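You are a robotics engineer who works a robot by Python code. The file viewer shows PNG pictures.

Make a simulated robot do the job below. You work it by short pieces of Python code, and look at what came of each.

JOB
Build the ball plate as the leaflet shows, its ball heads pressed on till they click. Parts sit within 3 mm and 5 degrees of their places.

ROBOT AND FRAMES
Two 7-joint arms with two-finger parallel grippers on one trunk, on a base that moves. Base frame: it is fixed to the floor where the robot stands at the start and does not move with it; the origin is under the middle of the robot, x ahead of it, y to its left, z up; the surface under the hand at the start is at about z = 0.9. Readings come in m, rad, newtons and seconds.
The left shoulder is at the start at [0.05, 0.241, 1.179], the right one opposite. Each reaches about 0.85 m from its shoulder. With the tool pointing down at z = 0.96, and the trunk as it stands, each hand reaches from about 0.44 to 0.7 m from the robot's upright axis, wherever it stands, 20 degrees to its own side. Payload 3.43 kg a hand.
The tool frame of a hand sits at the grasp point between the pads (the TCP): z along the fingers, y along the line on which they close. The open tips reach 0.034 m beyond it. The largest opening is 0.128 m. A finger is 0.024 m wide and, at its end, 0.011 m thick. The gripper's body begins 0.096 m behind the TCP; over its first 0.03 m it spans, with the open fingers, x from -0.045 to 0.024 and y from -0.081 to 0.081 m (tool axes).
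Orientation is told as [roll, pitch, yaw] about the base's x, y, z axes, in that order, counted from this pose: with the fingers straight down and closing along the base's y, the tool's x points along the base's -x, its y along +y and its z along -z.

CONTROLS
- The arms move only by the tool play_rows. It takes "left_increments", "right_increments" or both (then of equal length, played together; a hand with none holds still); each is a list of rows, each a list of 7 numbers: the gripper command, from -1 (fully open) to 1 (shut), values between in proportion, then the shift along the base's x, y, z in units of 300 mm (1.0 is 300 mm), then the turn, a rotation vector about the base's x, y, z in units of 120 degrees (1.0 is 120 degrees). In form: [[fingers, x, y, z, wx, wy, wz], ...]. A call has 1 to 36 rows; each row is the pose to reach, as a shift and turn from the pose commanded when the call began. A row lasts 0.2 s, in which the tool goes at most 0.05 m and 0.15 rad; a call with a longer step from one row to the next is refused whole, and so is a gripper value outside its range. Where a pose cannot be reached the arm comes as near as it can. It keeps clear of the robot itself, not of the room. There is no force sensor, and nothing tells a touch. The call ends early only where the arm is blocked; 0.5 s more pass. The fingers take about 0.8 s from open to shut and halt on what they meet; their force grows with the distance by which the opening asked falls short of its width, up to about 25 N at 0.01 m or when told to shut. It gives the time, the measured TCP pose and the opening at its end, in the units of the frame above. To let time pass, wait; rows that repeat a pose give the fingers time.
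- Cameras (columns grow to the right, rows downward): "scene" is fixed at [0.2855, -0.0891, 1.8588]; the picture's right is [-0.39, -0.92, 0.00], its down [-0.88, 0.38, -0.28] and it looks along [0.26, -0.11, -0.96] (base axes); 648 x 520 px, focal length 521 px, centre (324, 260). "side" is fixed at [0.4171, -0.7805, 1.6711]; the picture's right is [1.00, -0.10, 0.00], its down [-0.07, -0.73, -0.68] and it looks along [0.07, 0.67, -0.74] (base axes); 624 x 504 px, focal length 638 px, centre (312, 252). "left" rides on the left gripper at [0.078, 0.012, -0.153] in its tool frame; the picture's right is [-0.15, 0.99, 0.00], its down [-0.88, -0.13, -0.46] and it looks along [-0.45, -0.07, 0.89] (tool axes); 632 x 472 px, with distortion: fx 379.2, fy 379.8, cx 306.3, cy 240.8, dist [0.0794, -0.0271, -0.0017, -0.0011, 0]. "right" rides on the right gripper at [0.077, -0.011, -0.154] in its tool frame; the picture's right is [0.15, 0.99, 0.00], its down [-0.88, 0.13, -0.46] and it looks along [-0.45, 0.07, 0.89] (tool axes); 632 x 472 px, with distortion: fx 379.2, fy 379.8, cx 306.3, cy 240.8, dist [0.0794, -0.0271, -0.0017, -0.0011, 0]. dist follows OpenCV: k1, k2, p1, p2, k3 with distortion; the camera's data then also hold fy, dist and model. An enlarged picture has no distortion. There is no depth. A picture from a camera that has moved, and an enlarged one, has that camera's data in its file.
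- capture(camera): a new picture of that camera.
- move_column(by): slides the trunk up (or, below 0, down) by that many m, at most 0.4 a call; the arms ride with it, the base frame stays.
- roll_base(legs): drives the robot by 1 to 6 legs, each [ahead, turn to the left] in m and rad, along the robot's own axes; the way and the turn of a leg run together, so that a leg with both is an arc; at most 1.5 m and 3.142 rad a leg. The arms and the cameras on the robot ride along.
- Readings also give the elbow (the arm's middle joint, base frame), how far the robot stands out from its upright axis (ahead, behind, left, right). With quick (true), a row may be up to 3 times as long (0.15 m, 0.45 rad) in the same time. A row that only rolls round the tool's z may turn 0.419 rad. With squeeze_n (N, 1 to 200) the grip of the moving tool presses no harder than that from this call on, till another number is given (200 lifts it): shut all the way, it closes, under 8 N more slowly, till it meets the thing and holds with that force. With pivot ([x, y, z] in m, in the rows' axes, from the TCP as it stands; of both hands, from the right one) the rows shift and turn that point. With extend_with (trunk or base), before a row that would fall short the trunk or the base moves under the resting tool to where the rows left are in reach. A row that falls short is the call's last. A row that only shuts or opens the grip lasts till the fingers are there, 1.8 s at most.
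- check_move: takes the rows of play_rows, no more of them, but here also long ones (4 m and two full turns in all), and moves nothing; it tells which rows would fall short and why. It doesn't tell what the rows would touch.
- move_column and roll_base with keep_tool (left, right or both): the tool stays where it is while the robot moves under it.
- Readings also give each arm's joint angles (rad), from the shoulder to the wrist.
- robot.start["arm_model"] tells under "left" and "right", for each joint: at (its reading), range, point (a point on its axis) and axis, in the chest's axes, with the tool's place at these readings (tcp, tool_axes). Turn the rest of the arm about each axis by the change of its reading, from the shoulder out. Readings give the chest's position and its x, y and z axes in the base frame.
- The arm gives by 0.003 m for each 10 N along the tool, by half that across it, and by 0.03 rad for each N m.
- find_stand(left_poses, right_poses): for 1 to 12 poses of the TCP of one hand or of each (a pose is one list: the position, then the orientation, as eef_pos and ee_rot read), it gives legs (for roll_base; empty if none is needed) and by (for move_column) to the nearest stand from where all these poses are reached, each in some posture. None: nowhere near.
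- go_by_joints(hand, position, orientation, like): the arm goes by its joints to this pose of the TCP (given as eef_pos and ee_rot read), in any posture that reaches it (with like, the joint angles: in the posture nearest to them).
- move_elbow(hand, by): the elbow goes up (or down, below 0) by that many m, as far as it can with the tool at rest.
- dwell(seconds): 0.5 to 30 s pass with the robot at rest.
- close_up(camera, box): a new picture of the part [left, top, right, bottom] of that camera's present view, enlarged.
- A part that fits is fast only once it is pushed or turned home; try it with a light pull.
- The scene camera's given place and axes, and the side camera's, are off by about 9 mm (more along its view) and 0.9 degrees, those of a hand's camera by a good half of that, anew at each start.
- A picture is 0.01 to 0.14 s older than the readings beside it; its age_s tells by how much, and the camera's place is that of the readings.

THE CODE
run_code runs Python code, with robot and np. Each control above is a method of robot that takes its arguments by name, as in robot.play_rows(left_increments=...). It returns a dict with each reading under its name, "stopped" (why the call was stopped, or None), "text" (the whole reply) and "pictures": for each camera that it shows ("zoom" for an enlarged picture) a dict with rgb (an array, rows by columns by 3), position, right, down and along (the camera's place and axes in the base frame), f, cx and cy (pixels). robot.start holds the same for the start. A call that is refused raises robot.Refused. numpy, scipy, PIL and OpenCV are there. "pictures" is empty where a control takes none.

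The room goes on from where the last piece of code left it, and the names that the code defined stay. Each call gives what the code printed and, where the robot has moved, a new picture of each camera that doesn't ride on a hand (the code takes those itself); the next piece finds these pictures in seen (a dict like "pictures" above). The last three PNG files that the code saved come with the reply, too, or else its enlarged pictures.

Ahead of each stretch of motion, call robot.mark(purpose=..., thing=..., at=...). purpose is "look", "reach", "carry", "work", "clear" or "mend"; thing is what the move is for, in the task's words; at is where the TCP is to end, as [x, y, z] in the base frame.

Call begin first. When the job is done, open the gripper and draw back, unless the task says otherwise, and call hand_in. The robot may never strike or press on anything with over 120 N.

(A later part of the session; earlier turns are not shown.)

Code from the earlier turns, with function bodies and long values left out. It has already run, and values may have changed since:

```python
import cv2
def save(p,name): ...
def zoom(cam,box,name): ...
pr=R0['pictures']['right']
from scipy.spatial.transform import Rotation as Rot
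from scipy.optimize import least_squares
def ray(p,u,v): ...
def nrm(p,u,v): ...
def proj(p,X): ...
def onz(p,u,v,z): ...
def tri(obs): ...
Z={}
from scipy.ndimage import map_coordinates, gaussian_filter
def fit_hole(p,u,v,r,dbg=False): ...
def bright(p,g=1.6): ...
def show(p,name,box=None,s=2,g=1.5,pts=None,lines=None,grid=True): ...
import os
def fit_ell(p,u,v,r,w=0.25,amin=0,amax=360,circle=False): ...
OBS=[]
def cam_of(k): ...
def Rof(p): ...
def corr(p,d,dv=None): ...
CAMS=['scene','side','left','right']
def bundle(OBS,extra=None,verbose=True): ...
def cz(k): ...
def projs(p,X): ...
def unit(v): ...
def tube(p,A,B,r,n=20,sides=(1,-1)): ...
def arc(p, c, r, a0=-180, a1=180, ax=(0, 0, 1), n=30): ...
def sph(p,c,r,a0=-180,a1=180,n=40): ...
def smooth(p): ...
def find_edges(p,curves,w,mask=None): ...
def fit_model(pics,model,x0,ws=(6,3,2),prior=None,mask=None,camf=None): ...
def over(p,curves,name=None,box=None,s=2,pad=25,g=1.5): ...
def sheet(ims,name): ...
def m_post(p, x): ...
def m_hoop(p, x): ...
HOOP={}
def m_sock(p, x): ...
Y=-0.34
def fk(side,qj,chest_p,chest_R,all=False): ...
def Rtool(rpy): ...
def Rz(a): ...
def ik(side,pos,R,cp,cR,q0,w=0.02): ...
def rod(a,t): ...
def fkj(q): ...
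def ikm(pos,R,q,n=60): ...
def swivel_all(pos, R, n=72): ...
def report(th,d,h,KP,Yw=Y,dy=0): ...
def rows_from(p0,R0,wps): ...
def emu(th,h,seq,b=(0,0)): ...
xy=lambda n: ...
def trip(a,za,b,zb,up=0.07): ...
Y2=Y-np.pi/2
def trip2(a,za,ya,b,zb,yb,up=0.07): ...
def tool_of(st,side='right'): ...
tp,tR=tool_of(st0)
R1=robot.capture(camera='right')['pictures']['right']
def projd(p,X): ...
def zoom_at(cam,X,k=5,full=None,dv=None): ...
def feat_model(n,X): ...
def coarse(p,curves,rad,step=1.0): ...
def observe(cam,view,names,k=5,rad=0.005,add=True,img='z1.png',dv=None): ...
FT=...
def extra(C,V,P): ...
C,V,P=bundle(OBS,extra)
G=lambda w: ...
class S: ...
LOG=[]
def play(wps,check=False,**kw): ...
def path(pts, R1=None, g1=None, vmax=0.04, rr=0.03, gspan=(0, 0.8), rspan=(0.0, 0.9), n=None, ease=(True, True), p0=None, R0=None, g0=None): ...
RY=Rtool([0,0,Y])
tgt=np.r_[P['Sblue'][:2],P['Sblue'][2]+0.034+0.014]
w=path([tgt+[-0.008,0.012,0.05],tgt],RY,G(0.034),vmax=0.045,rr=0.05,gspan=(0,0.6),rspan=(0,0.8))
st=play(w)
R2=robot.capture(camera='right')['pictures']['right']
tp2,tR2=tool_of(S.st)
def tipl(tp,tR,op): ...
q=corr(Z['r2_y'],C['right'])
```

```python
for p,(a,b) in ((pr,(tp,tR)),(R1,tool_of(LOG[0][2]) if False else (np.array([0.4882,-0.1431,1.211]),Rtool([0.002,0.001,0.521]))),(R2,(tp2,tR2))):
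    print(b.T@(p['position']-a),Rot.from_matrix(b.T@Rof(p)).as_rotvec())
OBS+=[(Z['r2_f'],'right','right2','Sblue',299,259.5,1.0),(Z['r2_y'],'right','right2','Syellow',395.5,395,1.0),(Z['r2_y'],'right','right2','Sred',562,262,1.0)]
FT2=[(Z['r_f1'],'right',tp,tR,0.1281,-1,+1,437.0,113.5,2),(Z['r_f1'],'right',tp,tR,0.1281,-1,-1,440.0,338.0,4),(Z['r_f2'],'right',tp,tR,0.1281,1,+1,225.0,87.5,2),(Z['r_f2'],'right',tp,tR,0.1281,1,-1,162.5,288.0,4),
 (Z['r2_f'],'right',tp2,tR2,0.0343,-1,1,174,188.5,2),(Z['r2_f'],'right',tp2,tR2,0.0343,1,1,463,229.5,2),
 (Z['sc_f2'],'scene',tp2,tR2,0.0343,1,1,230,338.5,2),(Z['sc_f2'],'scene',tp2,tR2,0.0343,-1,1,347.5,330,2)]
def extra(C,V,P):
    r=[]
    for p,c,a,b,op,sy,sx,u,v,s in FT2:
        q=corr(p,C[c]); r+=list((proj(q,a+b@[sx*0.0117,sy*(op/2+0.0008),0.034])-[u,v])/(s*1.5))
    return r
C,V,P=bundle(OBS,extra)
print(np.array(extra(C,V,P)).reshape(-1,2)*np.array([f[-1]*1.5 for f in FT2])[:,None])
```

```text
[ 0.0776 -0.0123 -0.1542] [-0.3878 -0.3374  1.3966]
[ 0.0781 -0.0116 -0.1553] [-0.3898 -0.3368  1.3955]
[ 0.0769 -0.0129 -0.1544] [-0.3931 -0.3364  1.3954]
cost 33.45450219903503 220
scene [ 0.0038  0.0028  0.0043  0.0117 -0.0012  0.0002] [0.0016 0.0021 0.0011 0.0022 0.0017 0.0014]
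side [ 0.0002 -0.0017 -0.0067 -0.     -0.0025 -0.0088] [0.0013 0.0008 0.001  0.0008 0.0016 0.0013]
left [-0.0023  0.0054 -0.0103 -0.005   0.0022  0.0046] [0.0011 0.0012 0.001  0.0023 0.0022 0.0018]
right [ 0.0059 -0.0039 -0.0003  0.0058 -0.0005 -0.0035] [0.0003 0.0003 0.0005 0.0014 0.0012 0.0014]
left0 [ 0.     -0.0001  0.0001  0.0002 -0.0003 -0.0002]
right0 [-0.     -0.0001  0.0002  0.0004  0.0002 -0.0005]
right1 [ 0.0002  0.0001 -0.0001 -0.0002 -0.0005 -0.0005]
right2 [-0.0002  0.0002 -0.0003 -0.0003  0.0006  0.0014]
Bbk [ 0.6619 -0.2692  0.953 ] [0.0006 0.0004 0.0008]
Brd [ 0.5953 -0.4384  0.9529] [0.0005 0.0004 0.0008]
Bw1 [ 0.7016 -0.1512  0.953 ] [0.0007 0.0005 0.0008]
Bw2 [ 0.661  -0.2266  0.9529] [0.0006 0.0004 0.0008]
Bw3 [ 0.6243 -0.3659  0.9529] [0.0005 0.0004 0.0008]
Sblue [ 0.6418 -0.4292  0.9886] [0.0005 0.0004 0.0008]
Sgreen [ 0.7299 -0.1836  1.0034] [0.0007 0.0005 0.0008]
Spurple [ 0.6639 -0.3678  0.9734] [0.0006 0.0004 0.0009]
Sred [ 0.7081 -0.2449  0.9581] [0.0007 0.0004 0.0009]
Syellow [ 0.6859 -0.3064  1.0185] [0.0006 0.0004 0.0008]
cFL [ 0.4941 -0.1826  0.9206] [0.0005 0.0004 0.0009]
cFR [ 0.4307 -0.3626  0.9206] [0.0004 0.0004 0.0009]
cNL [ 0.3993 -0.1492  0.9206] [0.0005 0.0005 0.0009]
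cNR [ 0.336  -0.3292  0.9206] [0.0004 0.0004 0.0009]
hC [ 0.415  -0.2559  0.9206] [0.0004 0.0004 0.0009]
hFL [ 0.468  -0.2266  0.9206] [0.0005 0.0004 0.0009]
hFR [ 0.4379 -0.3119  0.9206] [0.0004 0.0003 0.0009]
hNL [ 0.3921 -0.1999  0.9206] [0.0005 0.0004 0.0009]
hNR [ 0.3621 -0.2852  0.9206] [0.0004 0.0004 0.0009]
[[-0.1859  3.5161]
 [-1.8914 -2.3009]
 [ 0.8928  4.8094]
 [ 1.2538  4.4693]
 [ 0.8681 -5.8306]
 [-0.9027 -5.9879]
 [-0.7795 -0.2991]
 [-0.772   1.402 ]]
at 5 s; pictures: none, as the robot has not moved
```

```python
PAIRS=[(pr,tp,tR),(R1,np.array([0.4882,-0.1431,1.211]),Rtool([0.002,0.001,0.521])),(R2,tp2,tR2)]
def mount():
    t=np.mean([b.T@(p['position']-a) for p,a,b in PAIRS]+[[0.077,-0.011,-0.154]]*3,0)
    R=Rot.from_matrix([b.T@Rof(p) for p,a,b in PAIRS]).mean().as_matrix(); return t,R
Mt,MR=mount(); print(Mt,MR.T)
def tool_cam(p):
    R=Rof(p)@MR.T; return p['position']-R@Mt,R
FT2=[(p,c,*tool_cam(pr if op>0.1 else R2),op,*rest) for p,c,a,b,op,*rest in FT2]
import inspect
SV=[0.00015,0.0004]
def bundle(OBS,extra=None,verbose=True):
    names=sorted({o[3] for o in OBS}); views=sorted({o[2] for o in OBS if o[1] in('left','right')})
    X0=np.array([P[n] if n in P else tri([(o[0],o[4],o[5]) for o in OBS if o[3]==n])[0] for n in names])
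    ni={n:i for i,n in enumerate(names)}
    def unpack(x):
        C={c:x[6*i:6*i+6] for i,c in enumerate(CAMS)}
        V={v:x[24+6*i:30+6*i] for i,v in enumerate(views)}
        P=x[24+6*len(views):].reshape(-1,3); return C,V,{n:P[i] for n,i in ni.items()}
    def f(x):
        C,V,P=unpack(x); r=[]; cache={}
        for p,c,v,n,u,w,s in OBS:
            if v not in cache: cache[v]=corr(p,C[c],V.get(v))
            q=cache[v]; d=P[n]-q['position']; z=d@q['along']
            r+=[(p['cx']+p['f']*(d@q['right'])/z-u)/s,(p['cy']+p['f']*(d@q['down'])/z-w)/s]
        for c in CAMS:
            k=1 if c in('scene','side') else 0.55
            r+=list(C[c][:3]/(np.array([.006,.006,.009])*k))+list(C[c][3:]/(0.009*k))
        for v in views: r+=list(V[v][:3]/SV[0])+list(V[v][3:]/SV[1])
        hz=[P[n][2] for n in names if n[0] in 'hc']; r+=list((np.array(hz)-np.mean(hz))/0.00005)
        bz=[P[n][2] for n in names if n[0]=='B']; r+=list((np.array(bz)-np.mean(bz))/0.0001)
        if extra: r+=list(extra(C,V,P))
        return np.array(r)
    s=least_squares(f,np.r_[np.concatenate([C[c] for c in CAMS]),np.zeros(6*len(views)),X0.ravel()],x_scale=1e-3,loss='soft_l1',f_scale=2.5)
    C_,V_,P_=unpack(s.x); cov=np.linalg.inv(s.jac.T@s.jac); sC,sV,sP=unpack(np.sqrt(np.diag(cov)))
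    print('cost',s.cost,len(s.fun))
    if verbose:
        for c in CAMS: print(c,C_[c],sC[c])
        for v in views: print(v,V_[v])
        for n in names:
            if verbose>1 or n in('hC','Sblue','Sgreen'): print(n,P_[n],sP[n])
        rr=s.fun[:2*len(OBS)].reshape(-1,2)
        for o,q in zip(OBS,rr):
            if np.abs(q).max()>3: print('res',o[2],o[3],q*o[6])
    return C_,V_,P_
C,V,P=bundle(OBS,extra,2)
print(np.array(extra(C,V,P)).reshape(-1,2)*np.array([f[-1]*1.5 for f in FT2])[:,None])
print(np.linalg.norm(P['cFL']-P['cFR']),np.linalg.norm(P['cFL']-P['cNL']),np.linalg.norm(P['hFL']-P['hFR']),np.linalg.norm(P['hFL']-P['hNL']))
a,b=tool_cam(R2); print('tool',a,'cmd',S.p,Rot.from_matrix(b@S.R.T).as_rotvec(),'post in tool',b.T@(P['Sblue']-a))
```

```text
[ 0.0773 -0.0116 -0.1543] [[ 0.1458  0.9893 -0.    ]
 [-0.8804  0.1297 -0.4561]
 [-0.4513  0.0665  0.8899]]
cost 30.122607359115396 220
scene [ 0.0057  0.0024  0.0043  0.0118 -0.0022  0.0009] [0.0014 0.002  0.0007 0.0021 0.0015 0.0008]
side [-0.001  -0.0014 -0.0073 -0.0004 -0.0011 -0.009 ] [0.001  0.0008 0.0005 0.0007 0.0011 0.0008]
left [-0.0036  0.006  -0.0104 -0.0047  0.0027  0.0054] [0.0008 0.001  0.0009 0.002  0.0018 0.0011]
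right [ 0.005  -0.0043 -0.0005  0.0051 -0.001  -0.003 ] [0.0002 0.0002 0.0005 0.0008 0.0007 0.0008]
left0 [ 0. -0.  0.  0. -0. -0.]
right0 [-0.      0.      0.0001  0.0003  0.     -0.0002]
right1 [ 0.     -0.0001  0.     -0.0002 -0.0001 -0.0003]
right2 [ 0.      0.     -0.0001 -0.0001  0.      0.0006]
Bbk [ 0.6619 -0.2703  0.9532] [0.0004 0.0002 0.0006]
Brd [ 0.5951 -0.4394  0.9532] [0.0003 0.0002 0.0006]
Bw1 [ 0.7017 -0.1524  0.9532] [0.0004 0.0003 0.0006]
Bw2 [ 0.661  -0.2277  0.9532] [0.0004 0.0002 0.0006]
Bw3 [ 0.6242 -0.367   0.9532] [0.0003 0.0002 0.0006]
Sblue [ 0.6416 -0.4303  0.9889] [0.0003 0.0002 0.0006]
Sgreen [ 0.7299 -0.1848  1.0038] [0.0004 0.0003 0.0007]
Spurple [ 0.6638 -0.3689  0.9737] [0.0004 0.0003 0.0007]
Sred [ 0.7081 -0.2461  0.9585] [0.0004 0.0003 0.0007]
Syellow [ 0.6857 -0.3075  1.0188] [0.0004 0.0003 0.0006]
cFL [ 0.4942 -0.1836  0.9207] [0.0003 0.0002 0.0007]
cFR [ 0.4307 -0.3636  0.9207] [0.0003 0.0002 0.0007]
cNL [ 0.3994 -0.1502  0.9207] [0.0003 0.0003 0.0007]
cNR [ 0.336  -0.3302  0.9207] [0.0003 0.0002 0.0007]
hC [ 0.4151 -0.2569  0.9207] [0.0003 0.0002 0.0007]
hFL [ 0.468  -0.2276  0.9207] [0.0003 0.0002 0.0007]
hFR [ 0.438  -0.3129  0.9207] [0.0003 0.0002 0.0007]
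hNL [ 0.3922 -0.2009  0.9207] [0.0003 0.0002 0.0007]
hNR [ 0.3622 -0.2861  0.9207] [0.0003 0.0002 0.0007]
[[-0.7414 -0.1689]
 [-2.3736 -5.9773]
 [-0.2378  0.9643]
 [ 0.0504  0.417 ]
 [ 1.1649  0.8237]
 [-0.9218  0.4092]
 [-1.535  -1.2344]
 [-1.542   0.4114]]
0.19083753199130843 0.1004908140770517 0.0903762173306173 0.08036780474368461
tool [ 0.6417 -0.4291  1.035 ] cmd [ 0.6418 -0.4285  1.0353] [-0.0013 -0.0011  0.0007] post in tool [-0.0002 -0.001   0.0461]
at 5 s; pictures: none, as the robot has not moved
```

```python
ZP=P['hC'][2]; ZR=P['Sblue'][2]-0.063*1.004
print(ZP,ZR)
def now():
    f=robot.capture(camera='right')['pictures']['right']; a,b=tool_cam(f)
    S.full=f; S.a,S.b=a,b; S.off=a-S.p; S.roff=Rot.from_matrix(b@S.R.T).as_rotvec()
    if not any(np.allclose(f['position'],p[0]['position'],atol=2e-4) for p in PAIRS): PAIRS.append(({k:v for k,v in f.items() if k!='rgb'},*tool_of(S.st)))
    print('   tool',a,'off mm',np.round(S.off*1000,2),'roff',np.round(S.roff,4)); return f
now()
tgt=np.r_[P['Sblue'][:2],ZR+0.050]
cm=tgt-S.off
w=path([cm],vmax=0.025); w+=[(1.0,cm,S.R)]
robot.mark(purpose='reach',thing='blue post',at=tgt.tolist())
st=play(w); f=now(); save(f,'r.png')
Z['g1']=zoom('right',[205,130,405,280],'z1.png')
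```

```text
0.9207214492249615 0.9256089569051158
   tool [ 0.6417 -0.4291  1.035 ] off mm [-0.07 -0.6  -0.31] roff [-0.0013 -0.0011  0.0007]
t 6.8 stopped None | tcp [ 0.6418 -0.4297  0.9754] meas-cmd mm [ 0.1 -0.  -0.5] rot [ 0.0022 -0.0029  0.    ] open 0.0188 chest z 1.1787 q [-0.168, 1.726, 0.038, 1.127, -1.374, 1.515, -2.716]
   tool [ 0.6422 -0.4286  0.9753] off mm [ 0.54  1.02 -0.64] roff [ 0.0033 -0.0019  0.0019]
at 7 s; pictures: scene, side, r.png, z1.png
```

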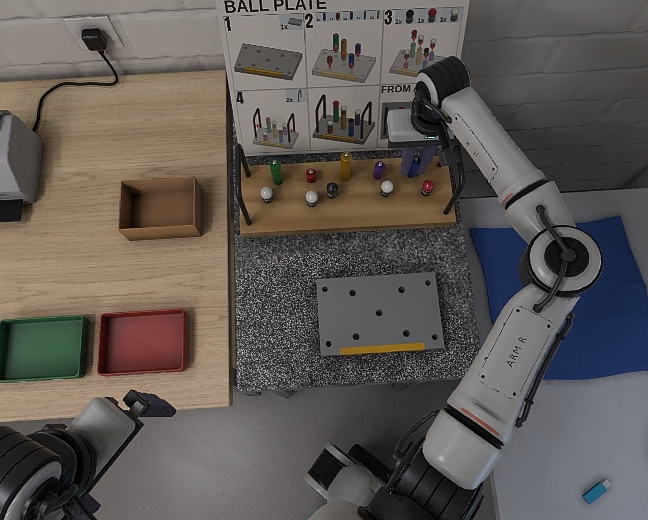

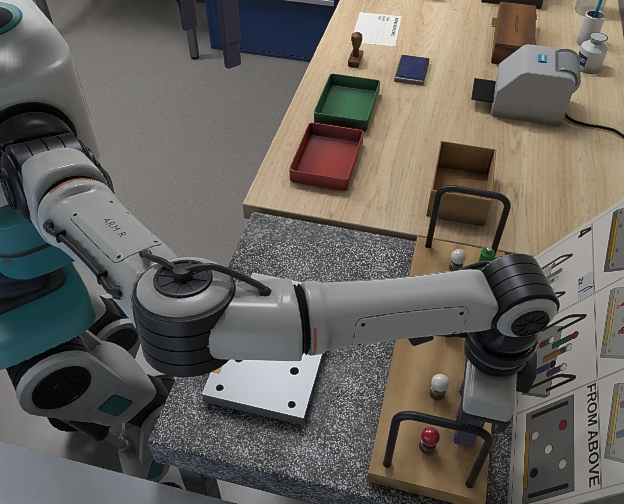

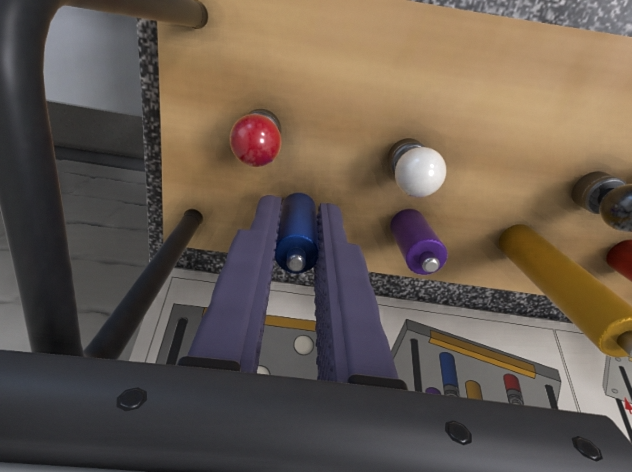

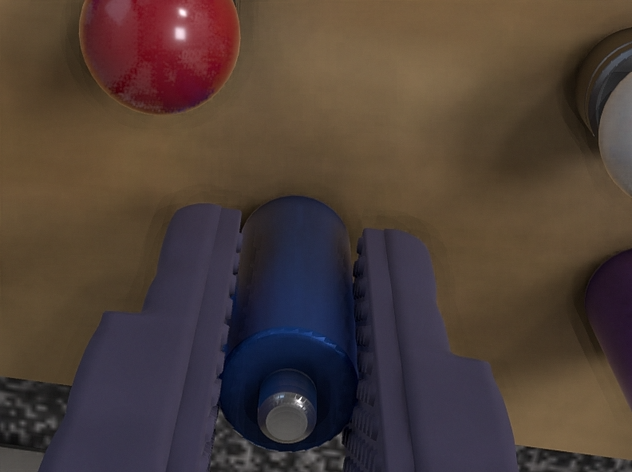

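```python
o=observe('right','right3',['Brd','Bw3'],rad=0.003,img=None,k=4)
def m_held(p,c,ax,h):  # c: centre of the body's lower face, ax: up
    ax=unit(ax); top=c+ax*h; st=top+ax*0.008
    return arc(p,c+ax*0.0005,0.00995,-65,65,ax,n=40)+arc(p,top-ax*0.0008,0.00995,125,235,ax,n=30)+arc(p,st-ax*0.0013,0.004,60,300,ax,n=30)
def fit_post(z,h,c0,dv=None,ws=(8,4,2),name='z2.png',tilt_sd=0.02,zsd=0.0003):
    q=corr(z,C['right'],dv)
    md=lambda p,x:m_held(p,x[:3],[x[3],x[4],1],h)
    x,i=fit_model([q],md,[*c0,0,0],ws=ws,prior=lambda x:[(x[2]-c0[2])/zsd,x[3]/tilt_sd,x[4]/tilt_sd])
    if name: over(q,md(q,x),name,s=3,g=2)
    return x,i
Z['g1z']=zoom('right',[240,185,360,285],'a.png');os.remove('a.png')
x,i=fit_post(Z['g1z'],0.055,np.r_[P['Sblue'][:2],ZR]); print(x,i, 'vs',P['Sblue'][:2],ZR)
print('in tool',S.b.T@(x[:3]-S.a))
```

```text
Brd [ 1.14 -0.02 -0.08] 0.19 0.8 51 
Bw3 [ 0.9  -0.24 -0.11] 0.11 0.97 59 
[ 0.6422 -0.4284  0.9256 -0.006  -0.0198] {'med': 0.3365785745327028, 'inl': 0.7341772151898734, 'n': 79, 'sd': array([0.0001, 0.    , 0.0001, 0.001 , 0.0007])} vs [ 0.6416 -0.4303] 0.9256089569051158
in tool [0.0002 0.0001 0.0497]
at 7 s; pictures: z2.png
```

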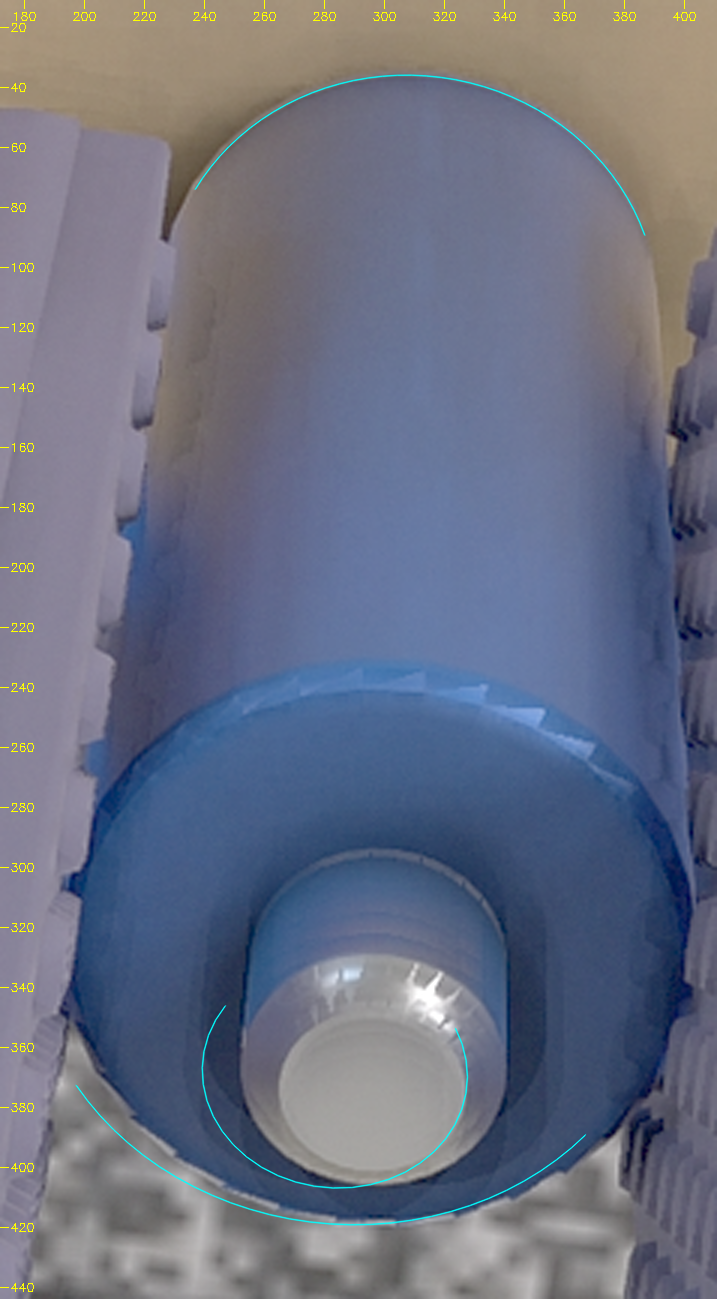

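```python
def corr(p,d,dv=None):
    R=Rof(p); t=p['position']+R@d[:3]; R=R@Rot.from_rotvec(d[3:]).as_matrix()
    if dv is not None:   # noise: shift, and turn about the TCP
        Q=Rot.from_rotvec(dv[3:]).as_matrix(); c=t-R@MR.T@Mt
        t=c+Q@(t-c)+dv[:3]; R=Q@R
    q=dict(p); q['position']=t; q['right'],q['down'],q['along']=R.T; return q
def fit_post(z,h,c0,dv=None,ws=(4,2,1.5),name='z2.png',tilt_sd=0.02,zsd=0.0003,rad=0.003,ax0=(0,0,1)):
    q=corr(z,C['right'],dv); c0=np.array(c0,float)
    md=lambda p,x:m_held(p,x[:3],[x[3],x[4],1],h)
    x0=np.r_[c0,ax0[0]/ax0[2],ax0[1]/ax0[2]]; sc=np.linalg.norm(c0+[0,0,h/2]-q['position'])/q['f']
    o=coarse(q,md(q,x0),rad/sc); mid=c0+[0,0,h*0.7]; u=proj(q,mid)+o; x0[:3]+=onz(q,*u,mid[2])-mid
    x,i=fit_model([q],md,x0,ws=(8,)+ws,prior=lambda x:[(x[2]-c0[2])/zsd*0.5,(x[3]-x0[3])/tilt_sd,(x[4]-x0[4])/tilt_sd])
    if name: over(q,md(q,x),name,s=2,g=2)
    return x,i
x,i=fit_post(Z['g1z'],0.055,np.r_[P['Sblue'][:2],ZR]); print(x,i, 'vs',P['Sblue'][:2],ZR)
print('in tool',S.b.T@(x[:3]-S.a),S.b.T@unit([x[3],x[4],1]))
zp=zoom_at('right',P['Spurple']-[0,0,0.02],4); xp,i=fit_post(zp,0.040,np.r_[P['Spurple'][:2],ZR],name='z3.png'); print('purple',xp,P['Spurple'],i)
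zs=zoom_at('scene',P['Sblue'],6); q=corr(zs,C['scene']); over(q,m_post(q,[*P['Sblue'][:2],ZR,ZR+0.0545,0.01])+tipl(S.a,S.b,0.0204)*1 if False else m_post(q,[*P['Sblue'][:2],ZR,ZR+0.0545,0.01])+[np.array(l) for l in tipl(S.a,S.b,0.0204)],'z1.png',s=3,g=2)
```

```text
[ 0.6423 -0.4284  0.9252 -0.0025 -0.0005] {'med': 0.2071740230484108, 'inl': 0.9381443298969072, 'n': 97, 'sd': array([0.0001, 0.    , 0.0004, 0.0018, 0.0008])} vs [ 0.6416 -0.4303] 0.9256089569051158
in tool [0.     0.     0.0501] [ 0.0015  0.0024 -1.    ]
purple [ 0.6639 -0.3682  0.9253 -0.003   0.0055] [ 0.6638 -0.3689  0.9737] {'med': 0.17002686804880757, 'inl': 0.9591836734693877, 'n': 98, 'sd': array([0.0001, 0.0001, 0.0003, 0.002 , 0.0012])}
at 7 s; pictures: z2.png, z3.png, z1.png
```

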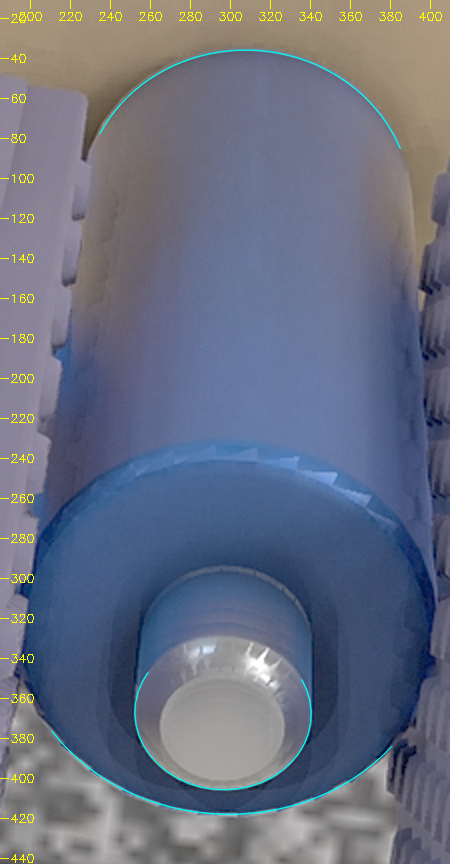

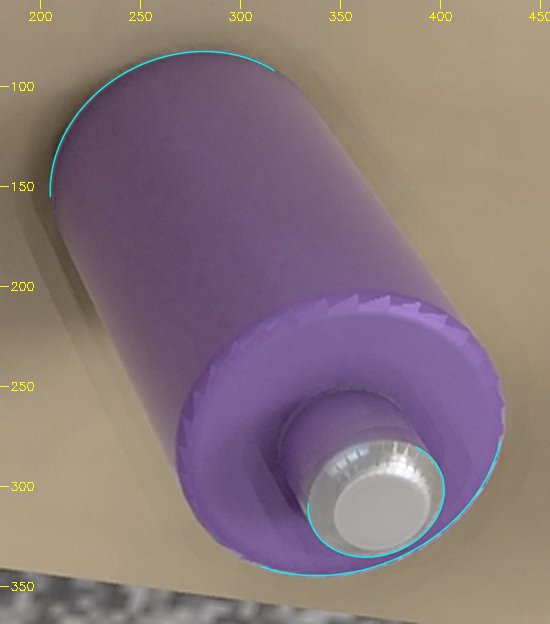

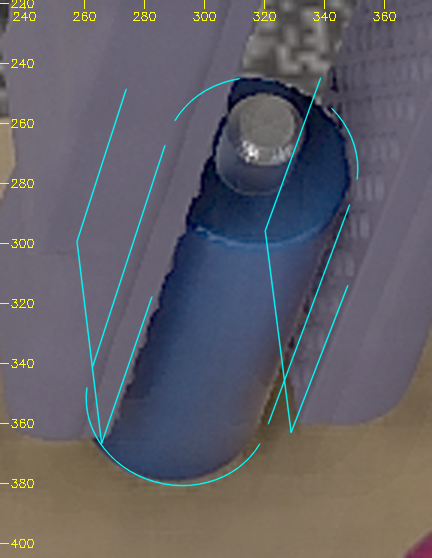

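```python
HELD=dict(c=S.b.T@(x[:3]-S.a),ax=S.b.T@unit([x[3],x[4],1]),h=0.055)
hov=np.r_[P['hNR'][:2],ZP+0.050+0.021]
w=path([S.p+[0,0,0.062],hov+[0,0,0.035],hov],vmax=0.045,rr=[0.03,0.03])
print(len(w),play(w,check=True)); print(np.array([a[1] for a in w]))
print(play(w+path([hov-[0,0,0.028]],p0=hov,n=2),check=True))
```

```text
13 every row is in reach
[[ 0.6417 -0.4297  0.9852]
 [ 0.6417 -0.4297  1.0038]
 [ 0.6357 -0.4266  1.0293]
 [ 0.6069 -0.4118  1.0365]
 [ 0.5716 -0.3937  1.0351]
 [ 0.5332 -0.374   1.0336]
 [ 0.4938 -0.3537  1.032 ]
 [ 0.4555 -0.334   1.0305]
 [ 0.4201 -0.3159  1.029 ]
 [ 0.3896 -0.3002  1.0278]
 [ 0.3679 -0.2891  1.0182]
 [ 0.3623 -0.2862  1.001 ]
 [ 0.3622 -0.2861  0.9917]]
right hand would fall short: row 15 (row 15: joint 4 at its end (1 is at the shoulder); short by 0.008 m and 0.0 rad; the last pose is in reach with the trunk moved by -0.05 m; with extend_with the robot looks for a place from which the rows are in reach)
at 7 s; pictures: scene, side
```

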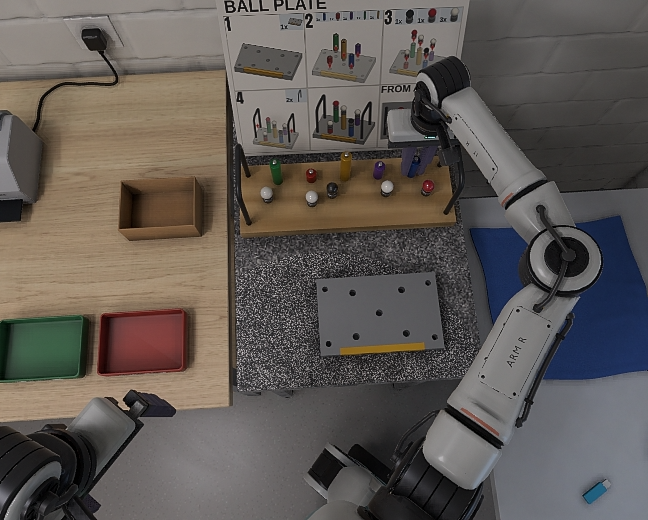

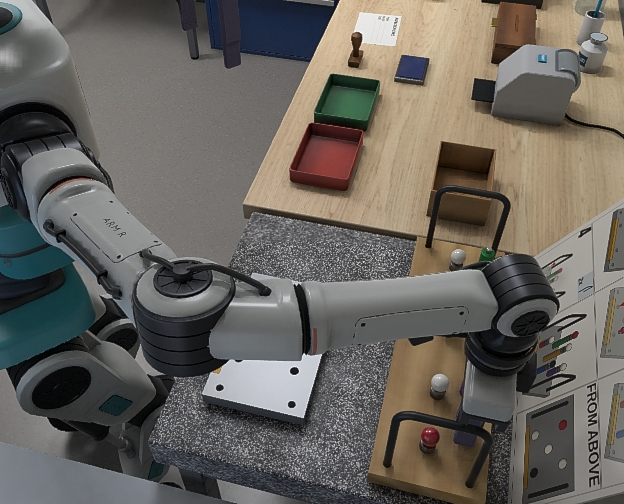

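```python
def emu2(h,seq):
    w=[(-1,np.array(s[:3])-[0,0,h],Rtool([0,0,s[3] if len(s)>3 else Y])) for s in seq]
    return robot.check_move(right_increments=rows_from(S.p,S.R,w))['text'].replace('right hand would fall short: ','')[:110]
xy=lambda n:P[n][:2]
def trip(a,za,b,zb,up=0.062): return [(*a,za+up),(*a,za),(*a,za+up),(*b,zb+up),(*b,zb-0.012),(*b,zb+up)]
seq1=trip(xy('Sblue'),ZR+.05,xy('hNR'),ZP+.05)+trip(xy('Sred'),ZR+.04,xy('hNL'),ZP+.04)+trip(xy('Sgreen'),ZR+.055,xy('hFL'),ZP+.055)+trip(xy('Syellow'),ZR+.06,xy('hC'),ZP+.06)
seq2=trip(HOOP['L'][:2]-[.005,0],1.06,(xy('cNL')+xy('cFL'))/2,1.05,0.035)+trip(HOOP['R'][:2]-[.005,0],1.06,(xy('cNR')+xy('cFR'))/2,1.05,0.035)
seq3=trip2(xy('Bw2'),ZR+.04,Y,xy('hNL'),ZP+.055,Y)+trip2(xy('Bbk'),ZR+.04,Y,xy('hNR'),ZP+.085,Y)+trip2(xy('Bw1'),ZR+.04,Y2,xy('hFR'),ZP+.07,Y)+trip2(xy('Brd'),ZR+.04,Y2,xy('hFL'),ZP+.1,Y)
for h in (-0.03,-0.045,-0.06,-0.075,-0.09): print(h,[emu2(h,s) for s in (seq1,seq2,seq3)])
```

```text
-0.03 ['every row is in reach', 'every row is in reach', 'every row is in reach']
-0.045 ['every row is in reach', 'every row is in reach', 'every row is in reach']
-0.06 ['every row is in reach', 'every row is in reach', 'every row is in reach']
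-0.075 ['every row is in reach', 'every row is in reach', 'every row is in reach']
-0.09 ['every row is in reach', 'row 1 (row 1: joint 2 at its end (1 is at the shoulder); short by 0.008 m and 0.0 rad; another posture of the ', 'every row is in reach']
at 7 s; pictures: scene, side
```

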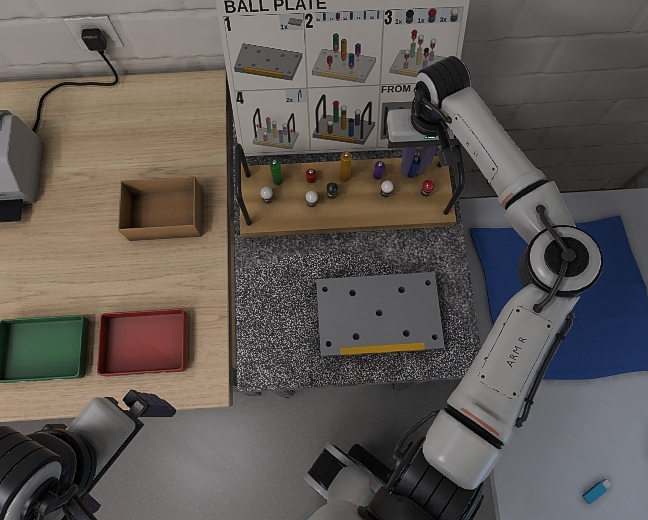

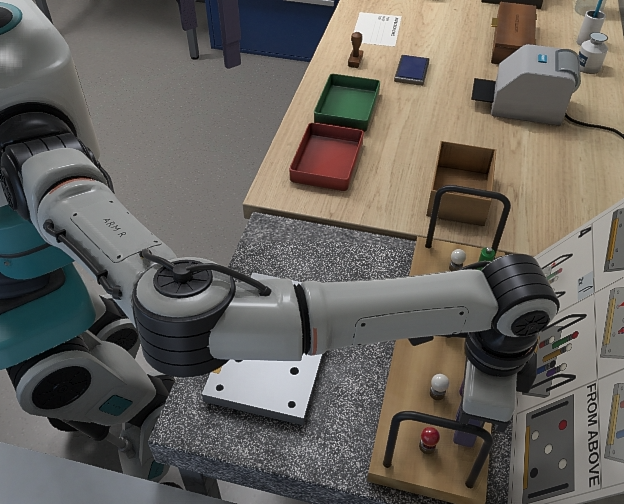

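```python
hi=hov+[0,0,0.06]
w=path([S.p+[0,0,0.066],hi],vmax=0.045,rr=[0.035])
print(len(w),play(w,check=True))
robot.mark(purpose='carry',thing='blue post',at=hov.tolist())
st=play(w); f=now()
o=observe('right','right4',['hNL','hC','hFR','cNR','cFR','hFL','cNL','cFL'],rad=0.003,k=4)
save(f,'r.png')
```

```text
13 every row is in reach
t 9.9 stopped None | tcp [ 0.3624 -0.2859  1.0522] meas-cmd mm [0.2 0.2 0.5] rot [-0.0003  0.0022  0.003 ] open 0.0188 chest z 1.1765 q [1.07, 2.351, -0.831, 2.431, -1.07, 1.538, -2.08]
   tool [ 0.3615 -0.2867  1.0513] off mm [-0.72 -0.59 -0.41] roff [0.0015 0.0046 0.003 ]
hNL [-0.17 -0.35  0.04] 0.07 1.0 61 
hC [-0.11 -0.29  0.02] 0.09 0.96 48 
hFR [-3.26  1.28 -0.2 ] 0.61 0.78 41 
cNR [-0.21 -0.15 -0.05] 0.1 1.0 61 
cFR [-0.02 -0.16  0.  ] 0.09 1.0 21 REJ
hFL [-0.1  -0.39  0.03] 0.09 1.0 61 
cNL [-0.28 -0.4  -0.05] 0.09 0.98 61 
cFL [-0.16 -0.52 -0.05] 0.09 1.0 61
at 10 s; pictures: scene, side, z1.png, r.png
```

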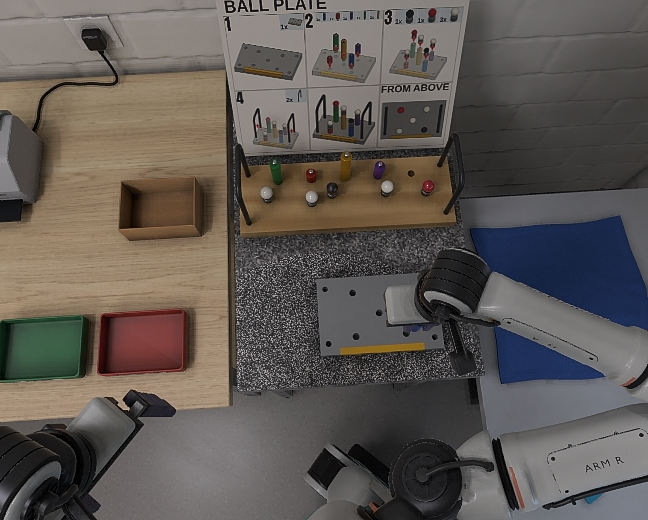

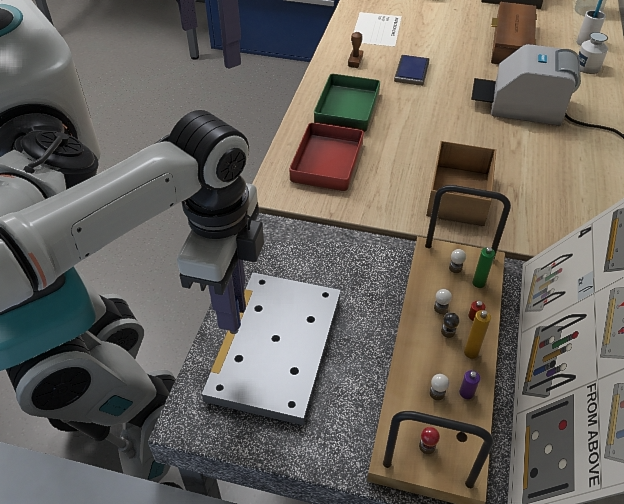

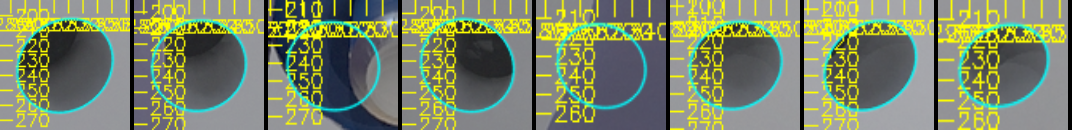

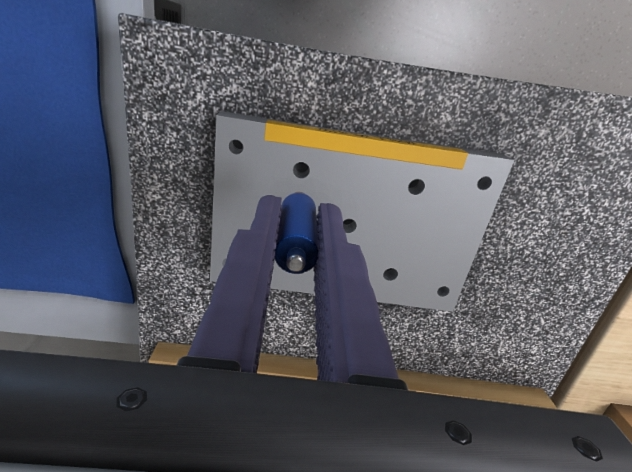

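```python
OBS[:]=[o for o in OBS if not(o[2]=='right4' and o[3]=='hFR')]
o=observe('right','right4',['hNR'],rad=0.002,k=4,img=None)
SV=[0.0004,0.0015]
C,V,P=bundle(OBS,extra,2)
print(np.linalg.norm(P['cFL']-P['cFR']),np.linalg.norm(P['cFL']-P['cNL']),np.linalg.norm(P['hFL']-P['hFR']),np.linalg.norm(P['hFL']-P['hNL']))
ZP=P['hC'][2]; ZR=P['Sblue'][2]-0.063
c=S.a+S.b@HELD['c']
zs=zoom_at('side',c,6); q=corr(zs,C['side']); over(q,m_post(q,[*c,c[2]+0.055,0.01])+arc(q,c-[0,0,0.012],0.006),'z1.png',s=3,g=2,pad=40)
Z['g2z']=zoom('right',[240,185,360,285],'a.png');os.remove('a.png')
x,i=fit_post(Z['g2z'],0.055,c); print(x,i); print('in tool',S.b.T@(x[:3]-S.a),S.b.T@unit([x[3],x[4],1]),HELD)
```

```text
hNR [-0.17 -0.23  0.05] 0.1 1.0 61 
cost 29.361206715106608 250
scene [ 0.0046  0.0018  0.0044  0.011  -0.0013  0.0001] [0.0016 0.002  0.0009 0.0021 0.0017 0.0011]
side [ 0.0004 -0.001  -0.0072  0.     -0.0026 -0.0089] [0.0011 0.0008 0.0008 0.0007 0.0013 0.001 ]
left [-0.0031  0.0059 -0.0102 -0.0042  0.0022  0.0044] [0.001  0.0011 0.001  0.0023 0.0022 0.0018]
right [ 0.0047 -0.0042 -0.0003  0.0055  0.0002 -0.0028] [0.0003 0.0003 0.0005 0.0012 0.0011 0.0012]
left0 [ 0.     -0.      0.0001  0.0004 -0.0003 -0.0002]
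right0 [ 0.0001 -0.      0.0001  0.0002  0.0004  0.0001]
right1 [ 0.      0.0001 -0.0001 -0.0007 -0.0002 -0.0001]
right2 [ 0.0002  0.0004 -0.0005 -0.0009  0.0001  0.0019]
right3 [-0.0002 -0.0007  0.0002  0.0001  0.0001 -0.0005]
right4 [-0.      0.0001  0.0001  0.0007 -0.0006 -0.0005]
Bbk [ 0.6619 -0.2699  0.9528] [0.0004 0.0003 0.0007]
Brd [ 0.5953 -0.4391  0.9528] [0.0004 0.0003 0.0007]
Bw1 [ 0.7015 -0.152   0.9528] [0.0005 0.0004 0.0007]
Bw2 [ 0.6609 -0.2274  0.9528] [0.0005 0.0003 0.0007]
Bw3 [ 0.6242 -0.3667  0.9528] [0.0004 0.0003 0.0007]
Sblue [ 0.6418 -0.43    0.9884] [0.0004 0.0003 0.0007]
Sgreen [ 0.7299 -0.1843  1.0033] [0.0005 0.0004 0.0007]
Spurple [ 0.6639 -0.3685  0.9732] [0.0004 0.0003 0.0007]
Sred [ 0.7081 -0.2457  0.958 ] [0.0005 0.0004 0.0007]
Syellow [ 0.6859 -0.3071  1.0183] [0.0004 0.0003 0.0007]
cFL [ 0.4941 -0.1833  0.9205] [0.0004 0.0003 0.0007]
cFR [ 0.4307 -0.3634  0.9205] [0.0003 0.0003 0.0007]
cNL [ 0.3993 -0.15    0.9205] [0.0004 0.0003 0.0007]
cNR [ 0.336  -0.3301  0.9205] [0.0003 0.0003 0.0007]
hC [ 0.415  -0.2567  0.9205] [0.0003 0.0003 0.0007]
hFL [ 0.4679 -0.2274  0.9205] [0.0004 0.0003 0.0007]
hFR [ 0.4379 -0.3127  0.9205] [0.0003 0.0003 0.0007]
hNL [ 0.3921 -0.2007  0.9205] [0.0004 0.0003 0.0007]
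hNR [ 0.3621 -0.286   0.9205] [0.0003 0.0003 0.0007]
0.190907253122731 0.10048369987448146 0.09042211700470452 0.08037809583596527
[ 0.3612 -0.2867  1.0013  0.0042  0.0004] {'med': 0.19947139840278028, 'inl': 0.9705882352941176, 'n': 102, 'sd': array([0.0001, 0.    , 0.0003, 0.0015, 0.0006])}
in tool [-0.   -0.    0.05] [ 0.001   0.0017 -1.    ] {'c': array([0.    , 0.    , 0.0501]), 'ax': array([ 0.0015,  0.0024, -1.    ]), 'h': 0.055}
at 10 s; pictures: z1.png, z2.png
```

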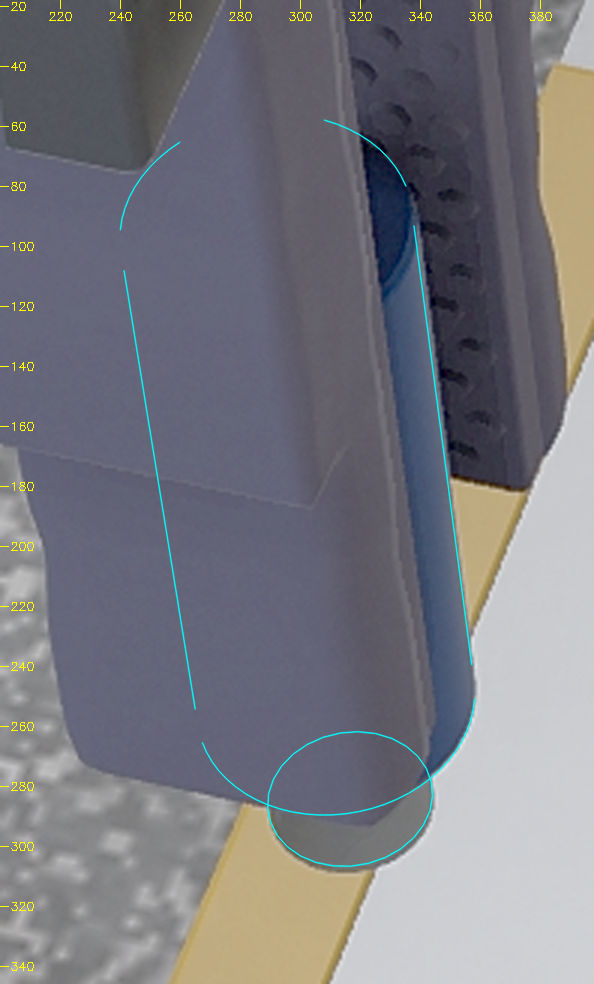

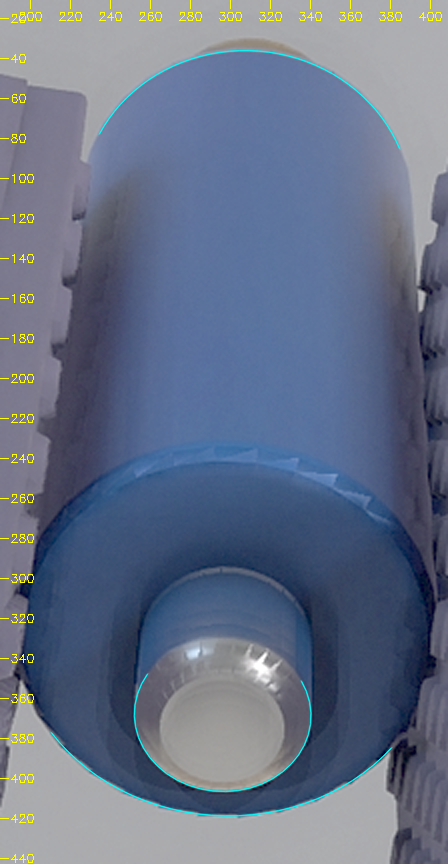

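```python
robot.mark(purpose='carry',thing='blue post',at=hov.tolist())
st=robot.move_column(by=-0.06); S.st=st; S.p=S.p-[0,0,0.06]; print(st['text'])
f=now(); save(f,'r.png')
def locate(names,k=4,rad=0.002,quiet=False,extra_obs=()):
    # hand pose in the world from known features; returns dv
    import io,contextlib
    buf=io.StringIO()
    with contextlib.redirect_stdout(buf): ob=observe('right','tmp',names,k=k,rad=rad,add=False,img=None)
    ob=list(ob)+list(extra_obs)
    def fn(dv):
        r=[]
        for p,c,v,n,u,w,s in ob: r+=list((proj(corr(p,C['right'],dv),P[n])-[u,w])/s)
        return np.r_[r,dv[:3]/0.0005,dv[3:]/0.002]
    s=least_squares(fn,np.zeros(6),loss='cauchy',f_scale=1.5,x_scale=1e-3); dv=s.x
    S.dv=dv; S.ta=S.a+dv[:3]; S.tb=Rot.from_rotvec(dv[3:]).as_matrix()@S.b
    print('   located by',{o[3]:round(float(np.abs(r).max()),1) for o,r in zip(ob,s.fun[:-6].reshape(-1,2))},'dv',np.round(dv*1000,2))
    print('   true tool',S.ta,'true-cmd mm',np.round((S.ta-S.p)*1000,2),'rot',np.round(Rot.from_matrix(S.tb@S.R.T).as_rotvec(),4))
    return ob
ob=locate(['hNL','cNR','cNL','hFL','cFL','hC'])
def held_now(name='z2.png',k=5):
    c=S.ta+S.tb@HELD['c']; h=HELD['h']
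    z=zoom_at('right',c+[0,0,h*0.6],k,S.full,S.dv)
    x,i=fit_post(z,h,c,S.dv,rad=0.001,name=name,ax0=S.tb@HELD['ax'])
    ax=unit([x[3],x[4],1]); print('   held: base',x[:3],'axis',ax,'in tool',S.tb.T@(x[:3]-S.ta),S.tb.T@ax,round(i['med'],2),round(i['inl'],2))
    return x[:3],ax
c,ax=held_now()
print('tip - hole mm',(c-ax*0.013-P['hNR'])*1000)
zs=zoom_at('side',c,6); q=corr(zs,C['side']); over(q,arc(q,c,0.01)+arc(q,c-ax*0.013,0.006)+arc(q,P['hNR'],0.0063),'z1.png',s=4,g=2,pad=40)
```

```text
clock: 11.2
left_eef_pos: [0.3411, 0.1467, 1.1261]
left_ee_rot: [-0.001, -0.001, 0.522]
left_opening: 0.128
left_joint angles: [2.194, 0.075, -1.532, 1.403, -0.967, 1.742, -1.747]
left_elbow: [0.1415, 0.3615, 1.2975]
right_eef_pos: [0.3625, -0.2856, 0.993]
right_ee_rot: [-0.001, 0.002, -0.337]
right_opening: 0.0188
right_joint angles: [1.072, 2.351, -0.834, 2.433, -1.072, 1.538, -2.079]
right_elbow: [0.1224, -0.4731, 1.2296]
trunk travel left (down, up): [-0.29, 0.111]
robot x, y, heading: [0.0013, -0.0008, 0.521]
stands out: [0.415, 0.28, 0.301, 0.542]
chest position: [-0.0005, -0.0003, 1.1179]
chest axes: [[0.8674, 0.4976, 0.0], [-0.4976, 0.8674, 0.0], [0.0, 0.0, 1.0]]
   tool [ 0.3611 -0.2869  0.9918] off mm [-1.09 -0.78  0.03] roff [0.0003 0.0042 0.0016]
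   located by {'hNL': 0.2, 'cNR': 0.1, 'cNL': 0.4, 'hFL': 0.3, 'cFL': 0.1} dv [ 0.02  0.11  0.23  0.99  0.45 -0.01]
   true tool [ 0.3611 -0.2868  0.992 ] true-cmd mm [-1.07 -0.67  0.26] rot [0.0013 0.0047 0.0016]
   held: base [ 0.3608 -0.2869  0.9421] axis [0.0051 0.0021 1.    ] in tool [ 0.     -0.0001  0.0499] [ 0.0007  0.0034 -1.    ] 0.27 0.89
tip - hole mm [-1.3752 -0.8892  8.5523]
at 11 s; pictures: scene, side, r.png, z2.png, z1.png
```

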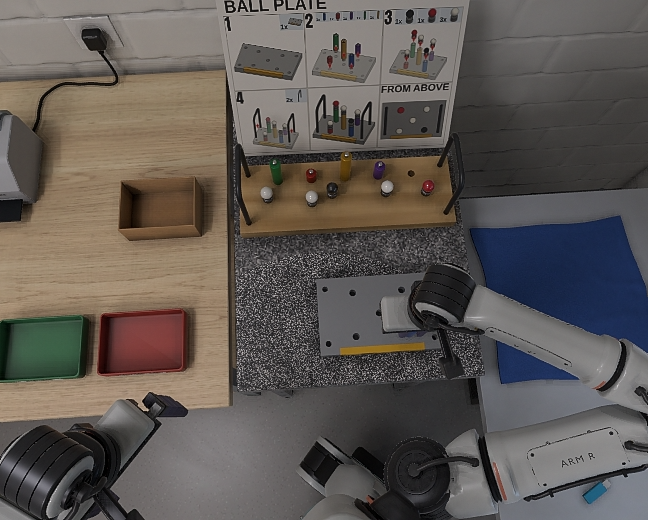

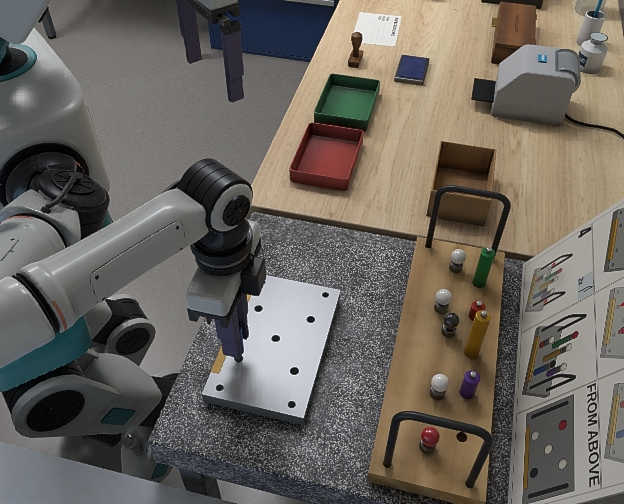

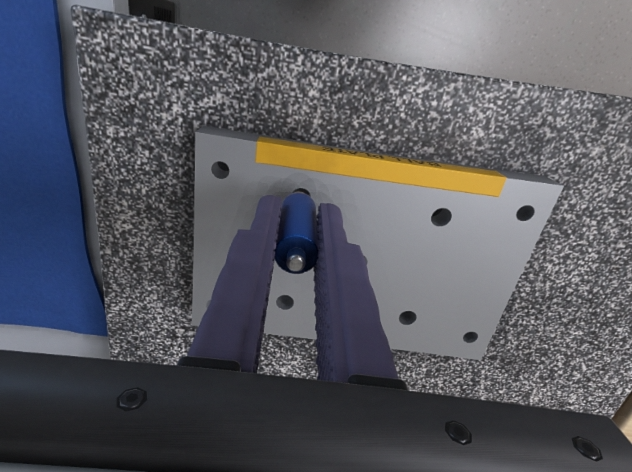

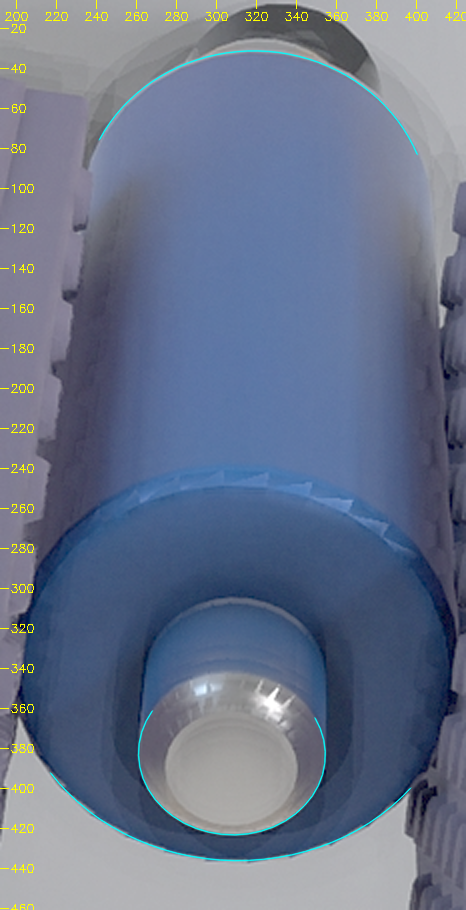

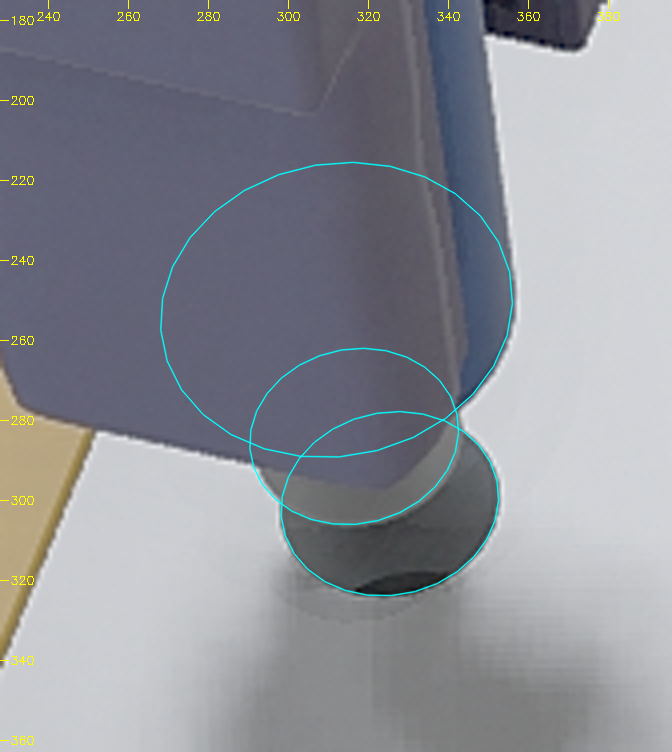

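```python
def aim(pt,target,ax=None,dyaw=0.0):
    Q=Rz(dyaw)
    if ax is not None: Q=Q@Rot.from_rotvec(np.cross(ax,[0,0,1])).as_matrix()
    new=np.array(target)+Q@(S.ta-pt); return S.p+new-S.ta,Q@S.R
p1,R1_=aim(c-ax*0.013,P['hNR']+[0,0,0.003],ax)
robot.mark(purpose='carry',thing='blue post',at=p1.tolist())
st=play(path([p1],R1_,n=2)); f=now()
ob=locate(['hNL','cNR','cNL','hFL','cFL','hFR']); c,ax=held_now()
print('tip - hole mm',(c-ax*0.013-P['hNR'])*1000)
zs=zoom_at('side',c,6); q=corr(zs,C['side']); over(q,arc(q,c,0.01)+arc(q,c-ax*0.013,0.006)+arc(q,P['hNR'],0.0063),'z1.png',s=4,g=2,pad=40)
```

```text
t 12.1 stopped None | tcp [ 0.3633 -0.2862  0.9868] meas-cmd mm [ 0.1 -0.8  0.6] rot [ 0.0035 -0.      0.002 ] open 0.0188 chest z 1.1178 q [1.079, 2.353, -0.862, 2.443, -1.094, 1.511, -2.08]
   tool [ 0.3636 -0.2863  0.9858] off mm [ 0.33 -0.87 -0.32] roff [ 0.0042 -0.0007  0.0021]
   located by {'hNL': 0.2, 'cNR': 0.3, 'cNL': 0.4, 'hFL': 0.3, 'cFL': 0.1, 'hFR': 0.2} dv [-0.31 -0.38 -0.09 -0.35  0.11 -0.15]
   true tool [ 0.3633 -0.2866  0.9858] true-cmd mm [ 0.01 -1.25 -0.42] rot [ 0.0039 -0.0006  0.0019]
   held: base [ 0.3634 -0.2864  0.9358] axis [-0.0034 -0.0033  1.    ] in tool [ 0.0001 -0.0001  0.05  ] [-0.0013  0.0034 -1.    ] 0.28 0.9
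tip - hole mm [ 1.3151 -0.3834  2.2692]
at 12 s; pictures: scene, side, z2.png, z1.png
```

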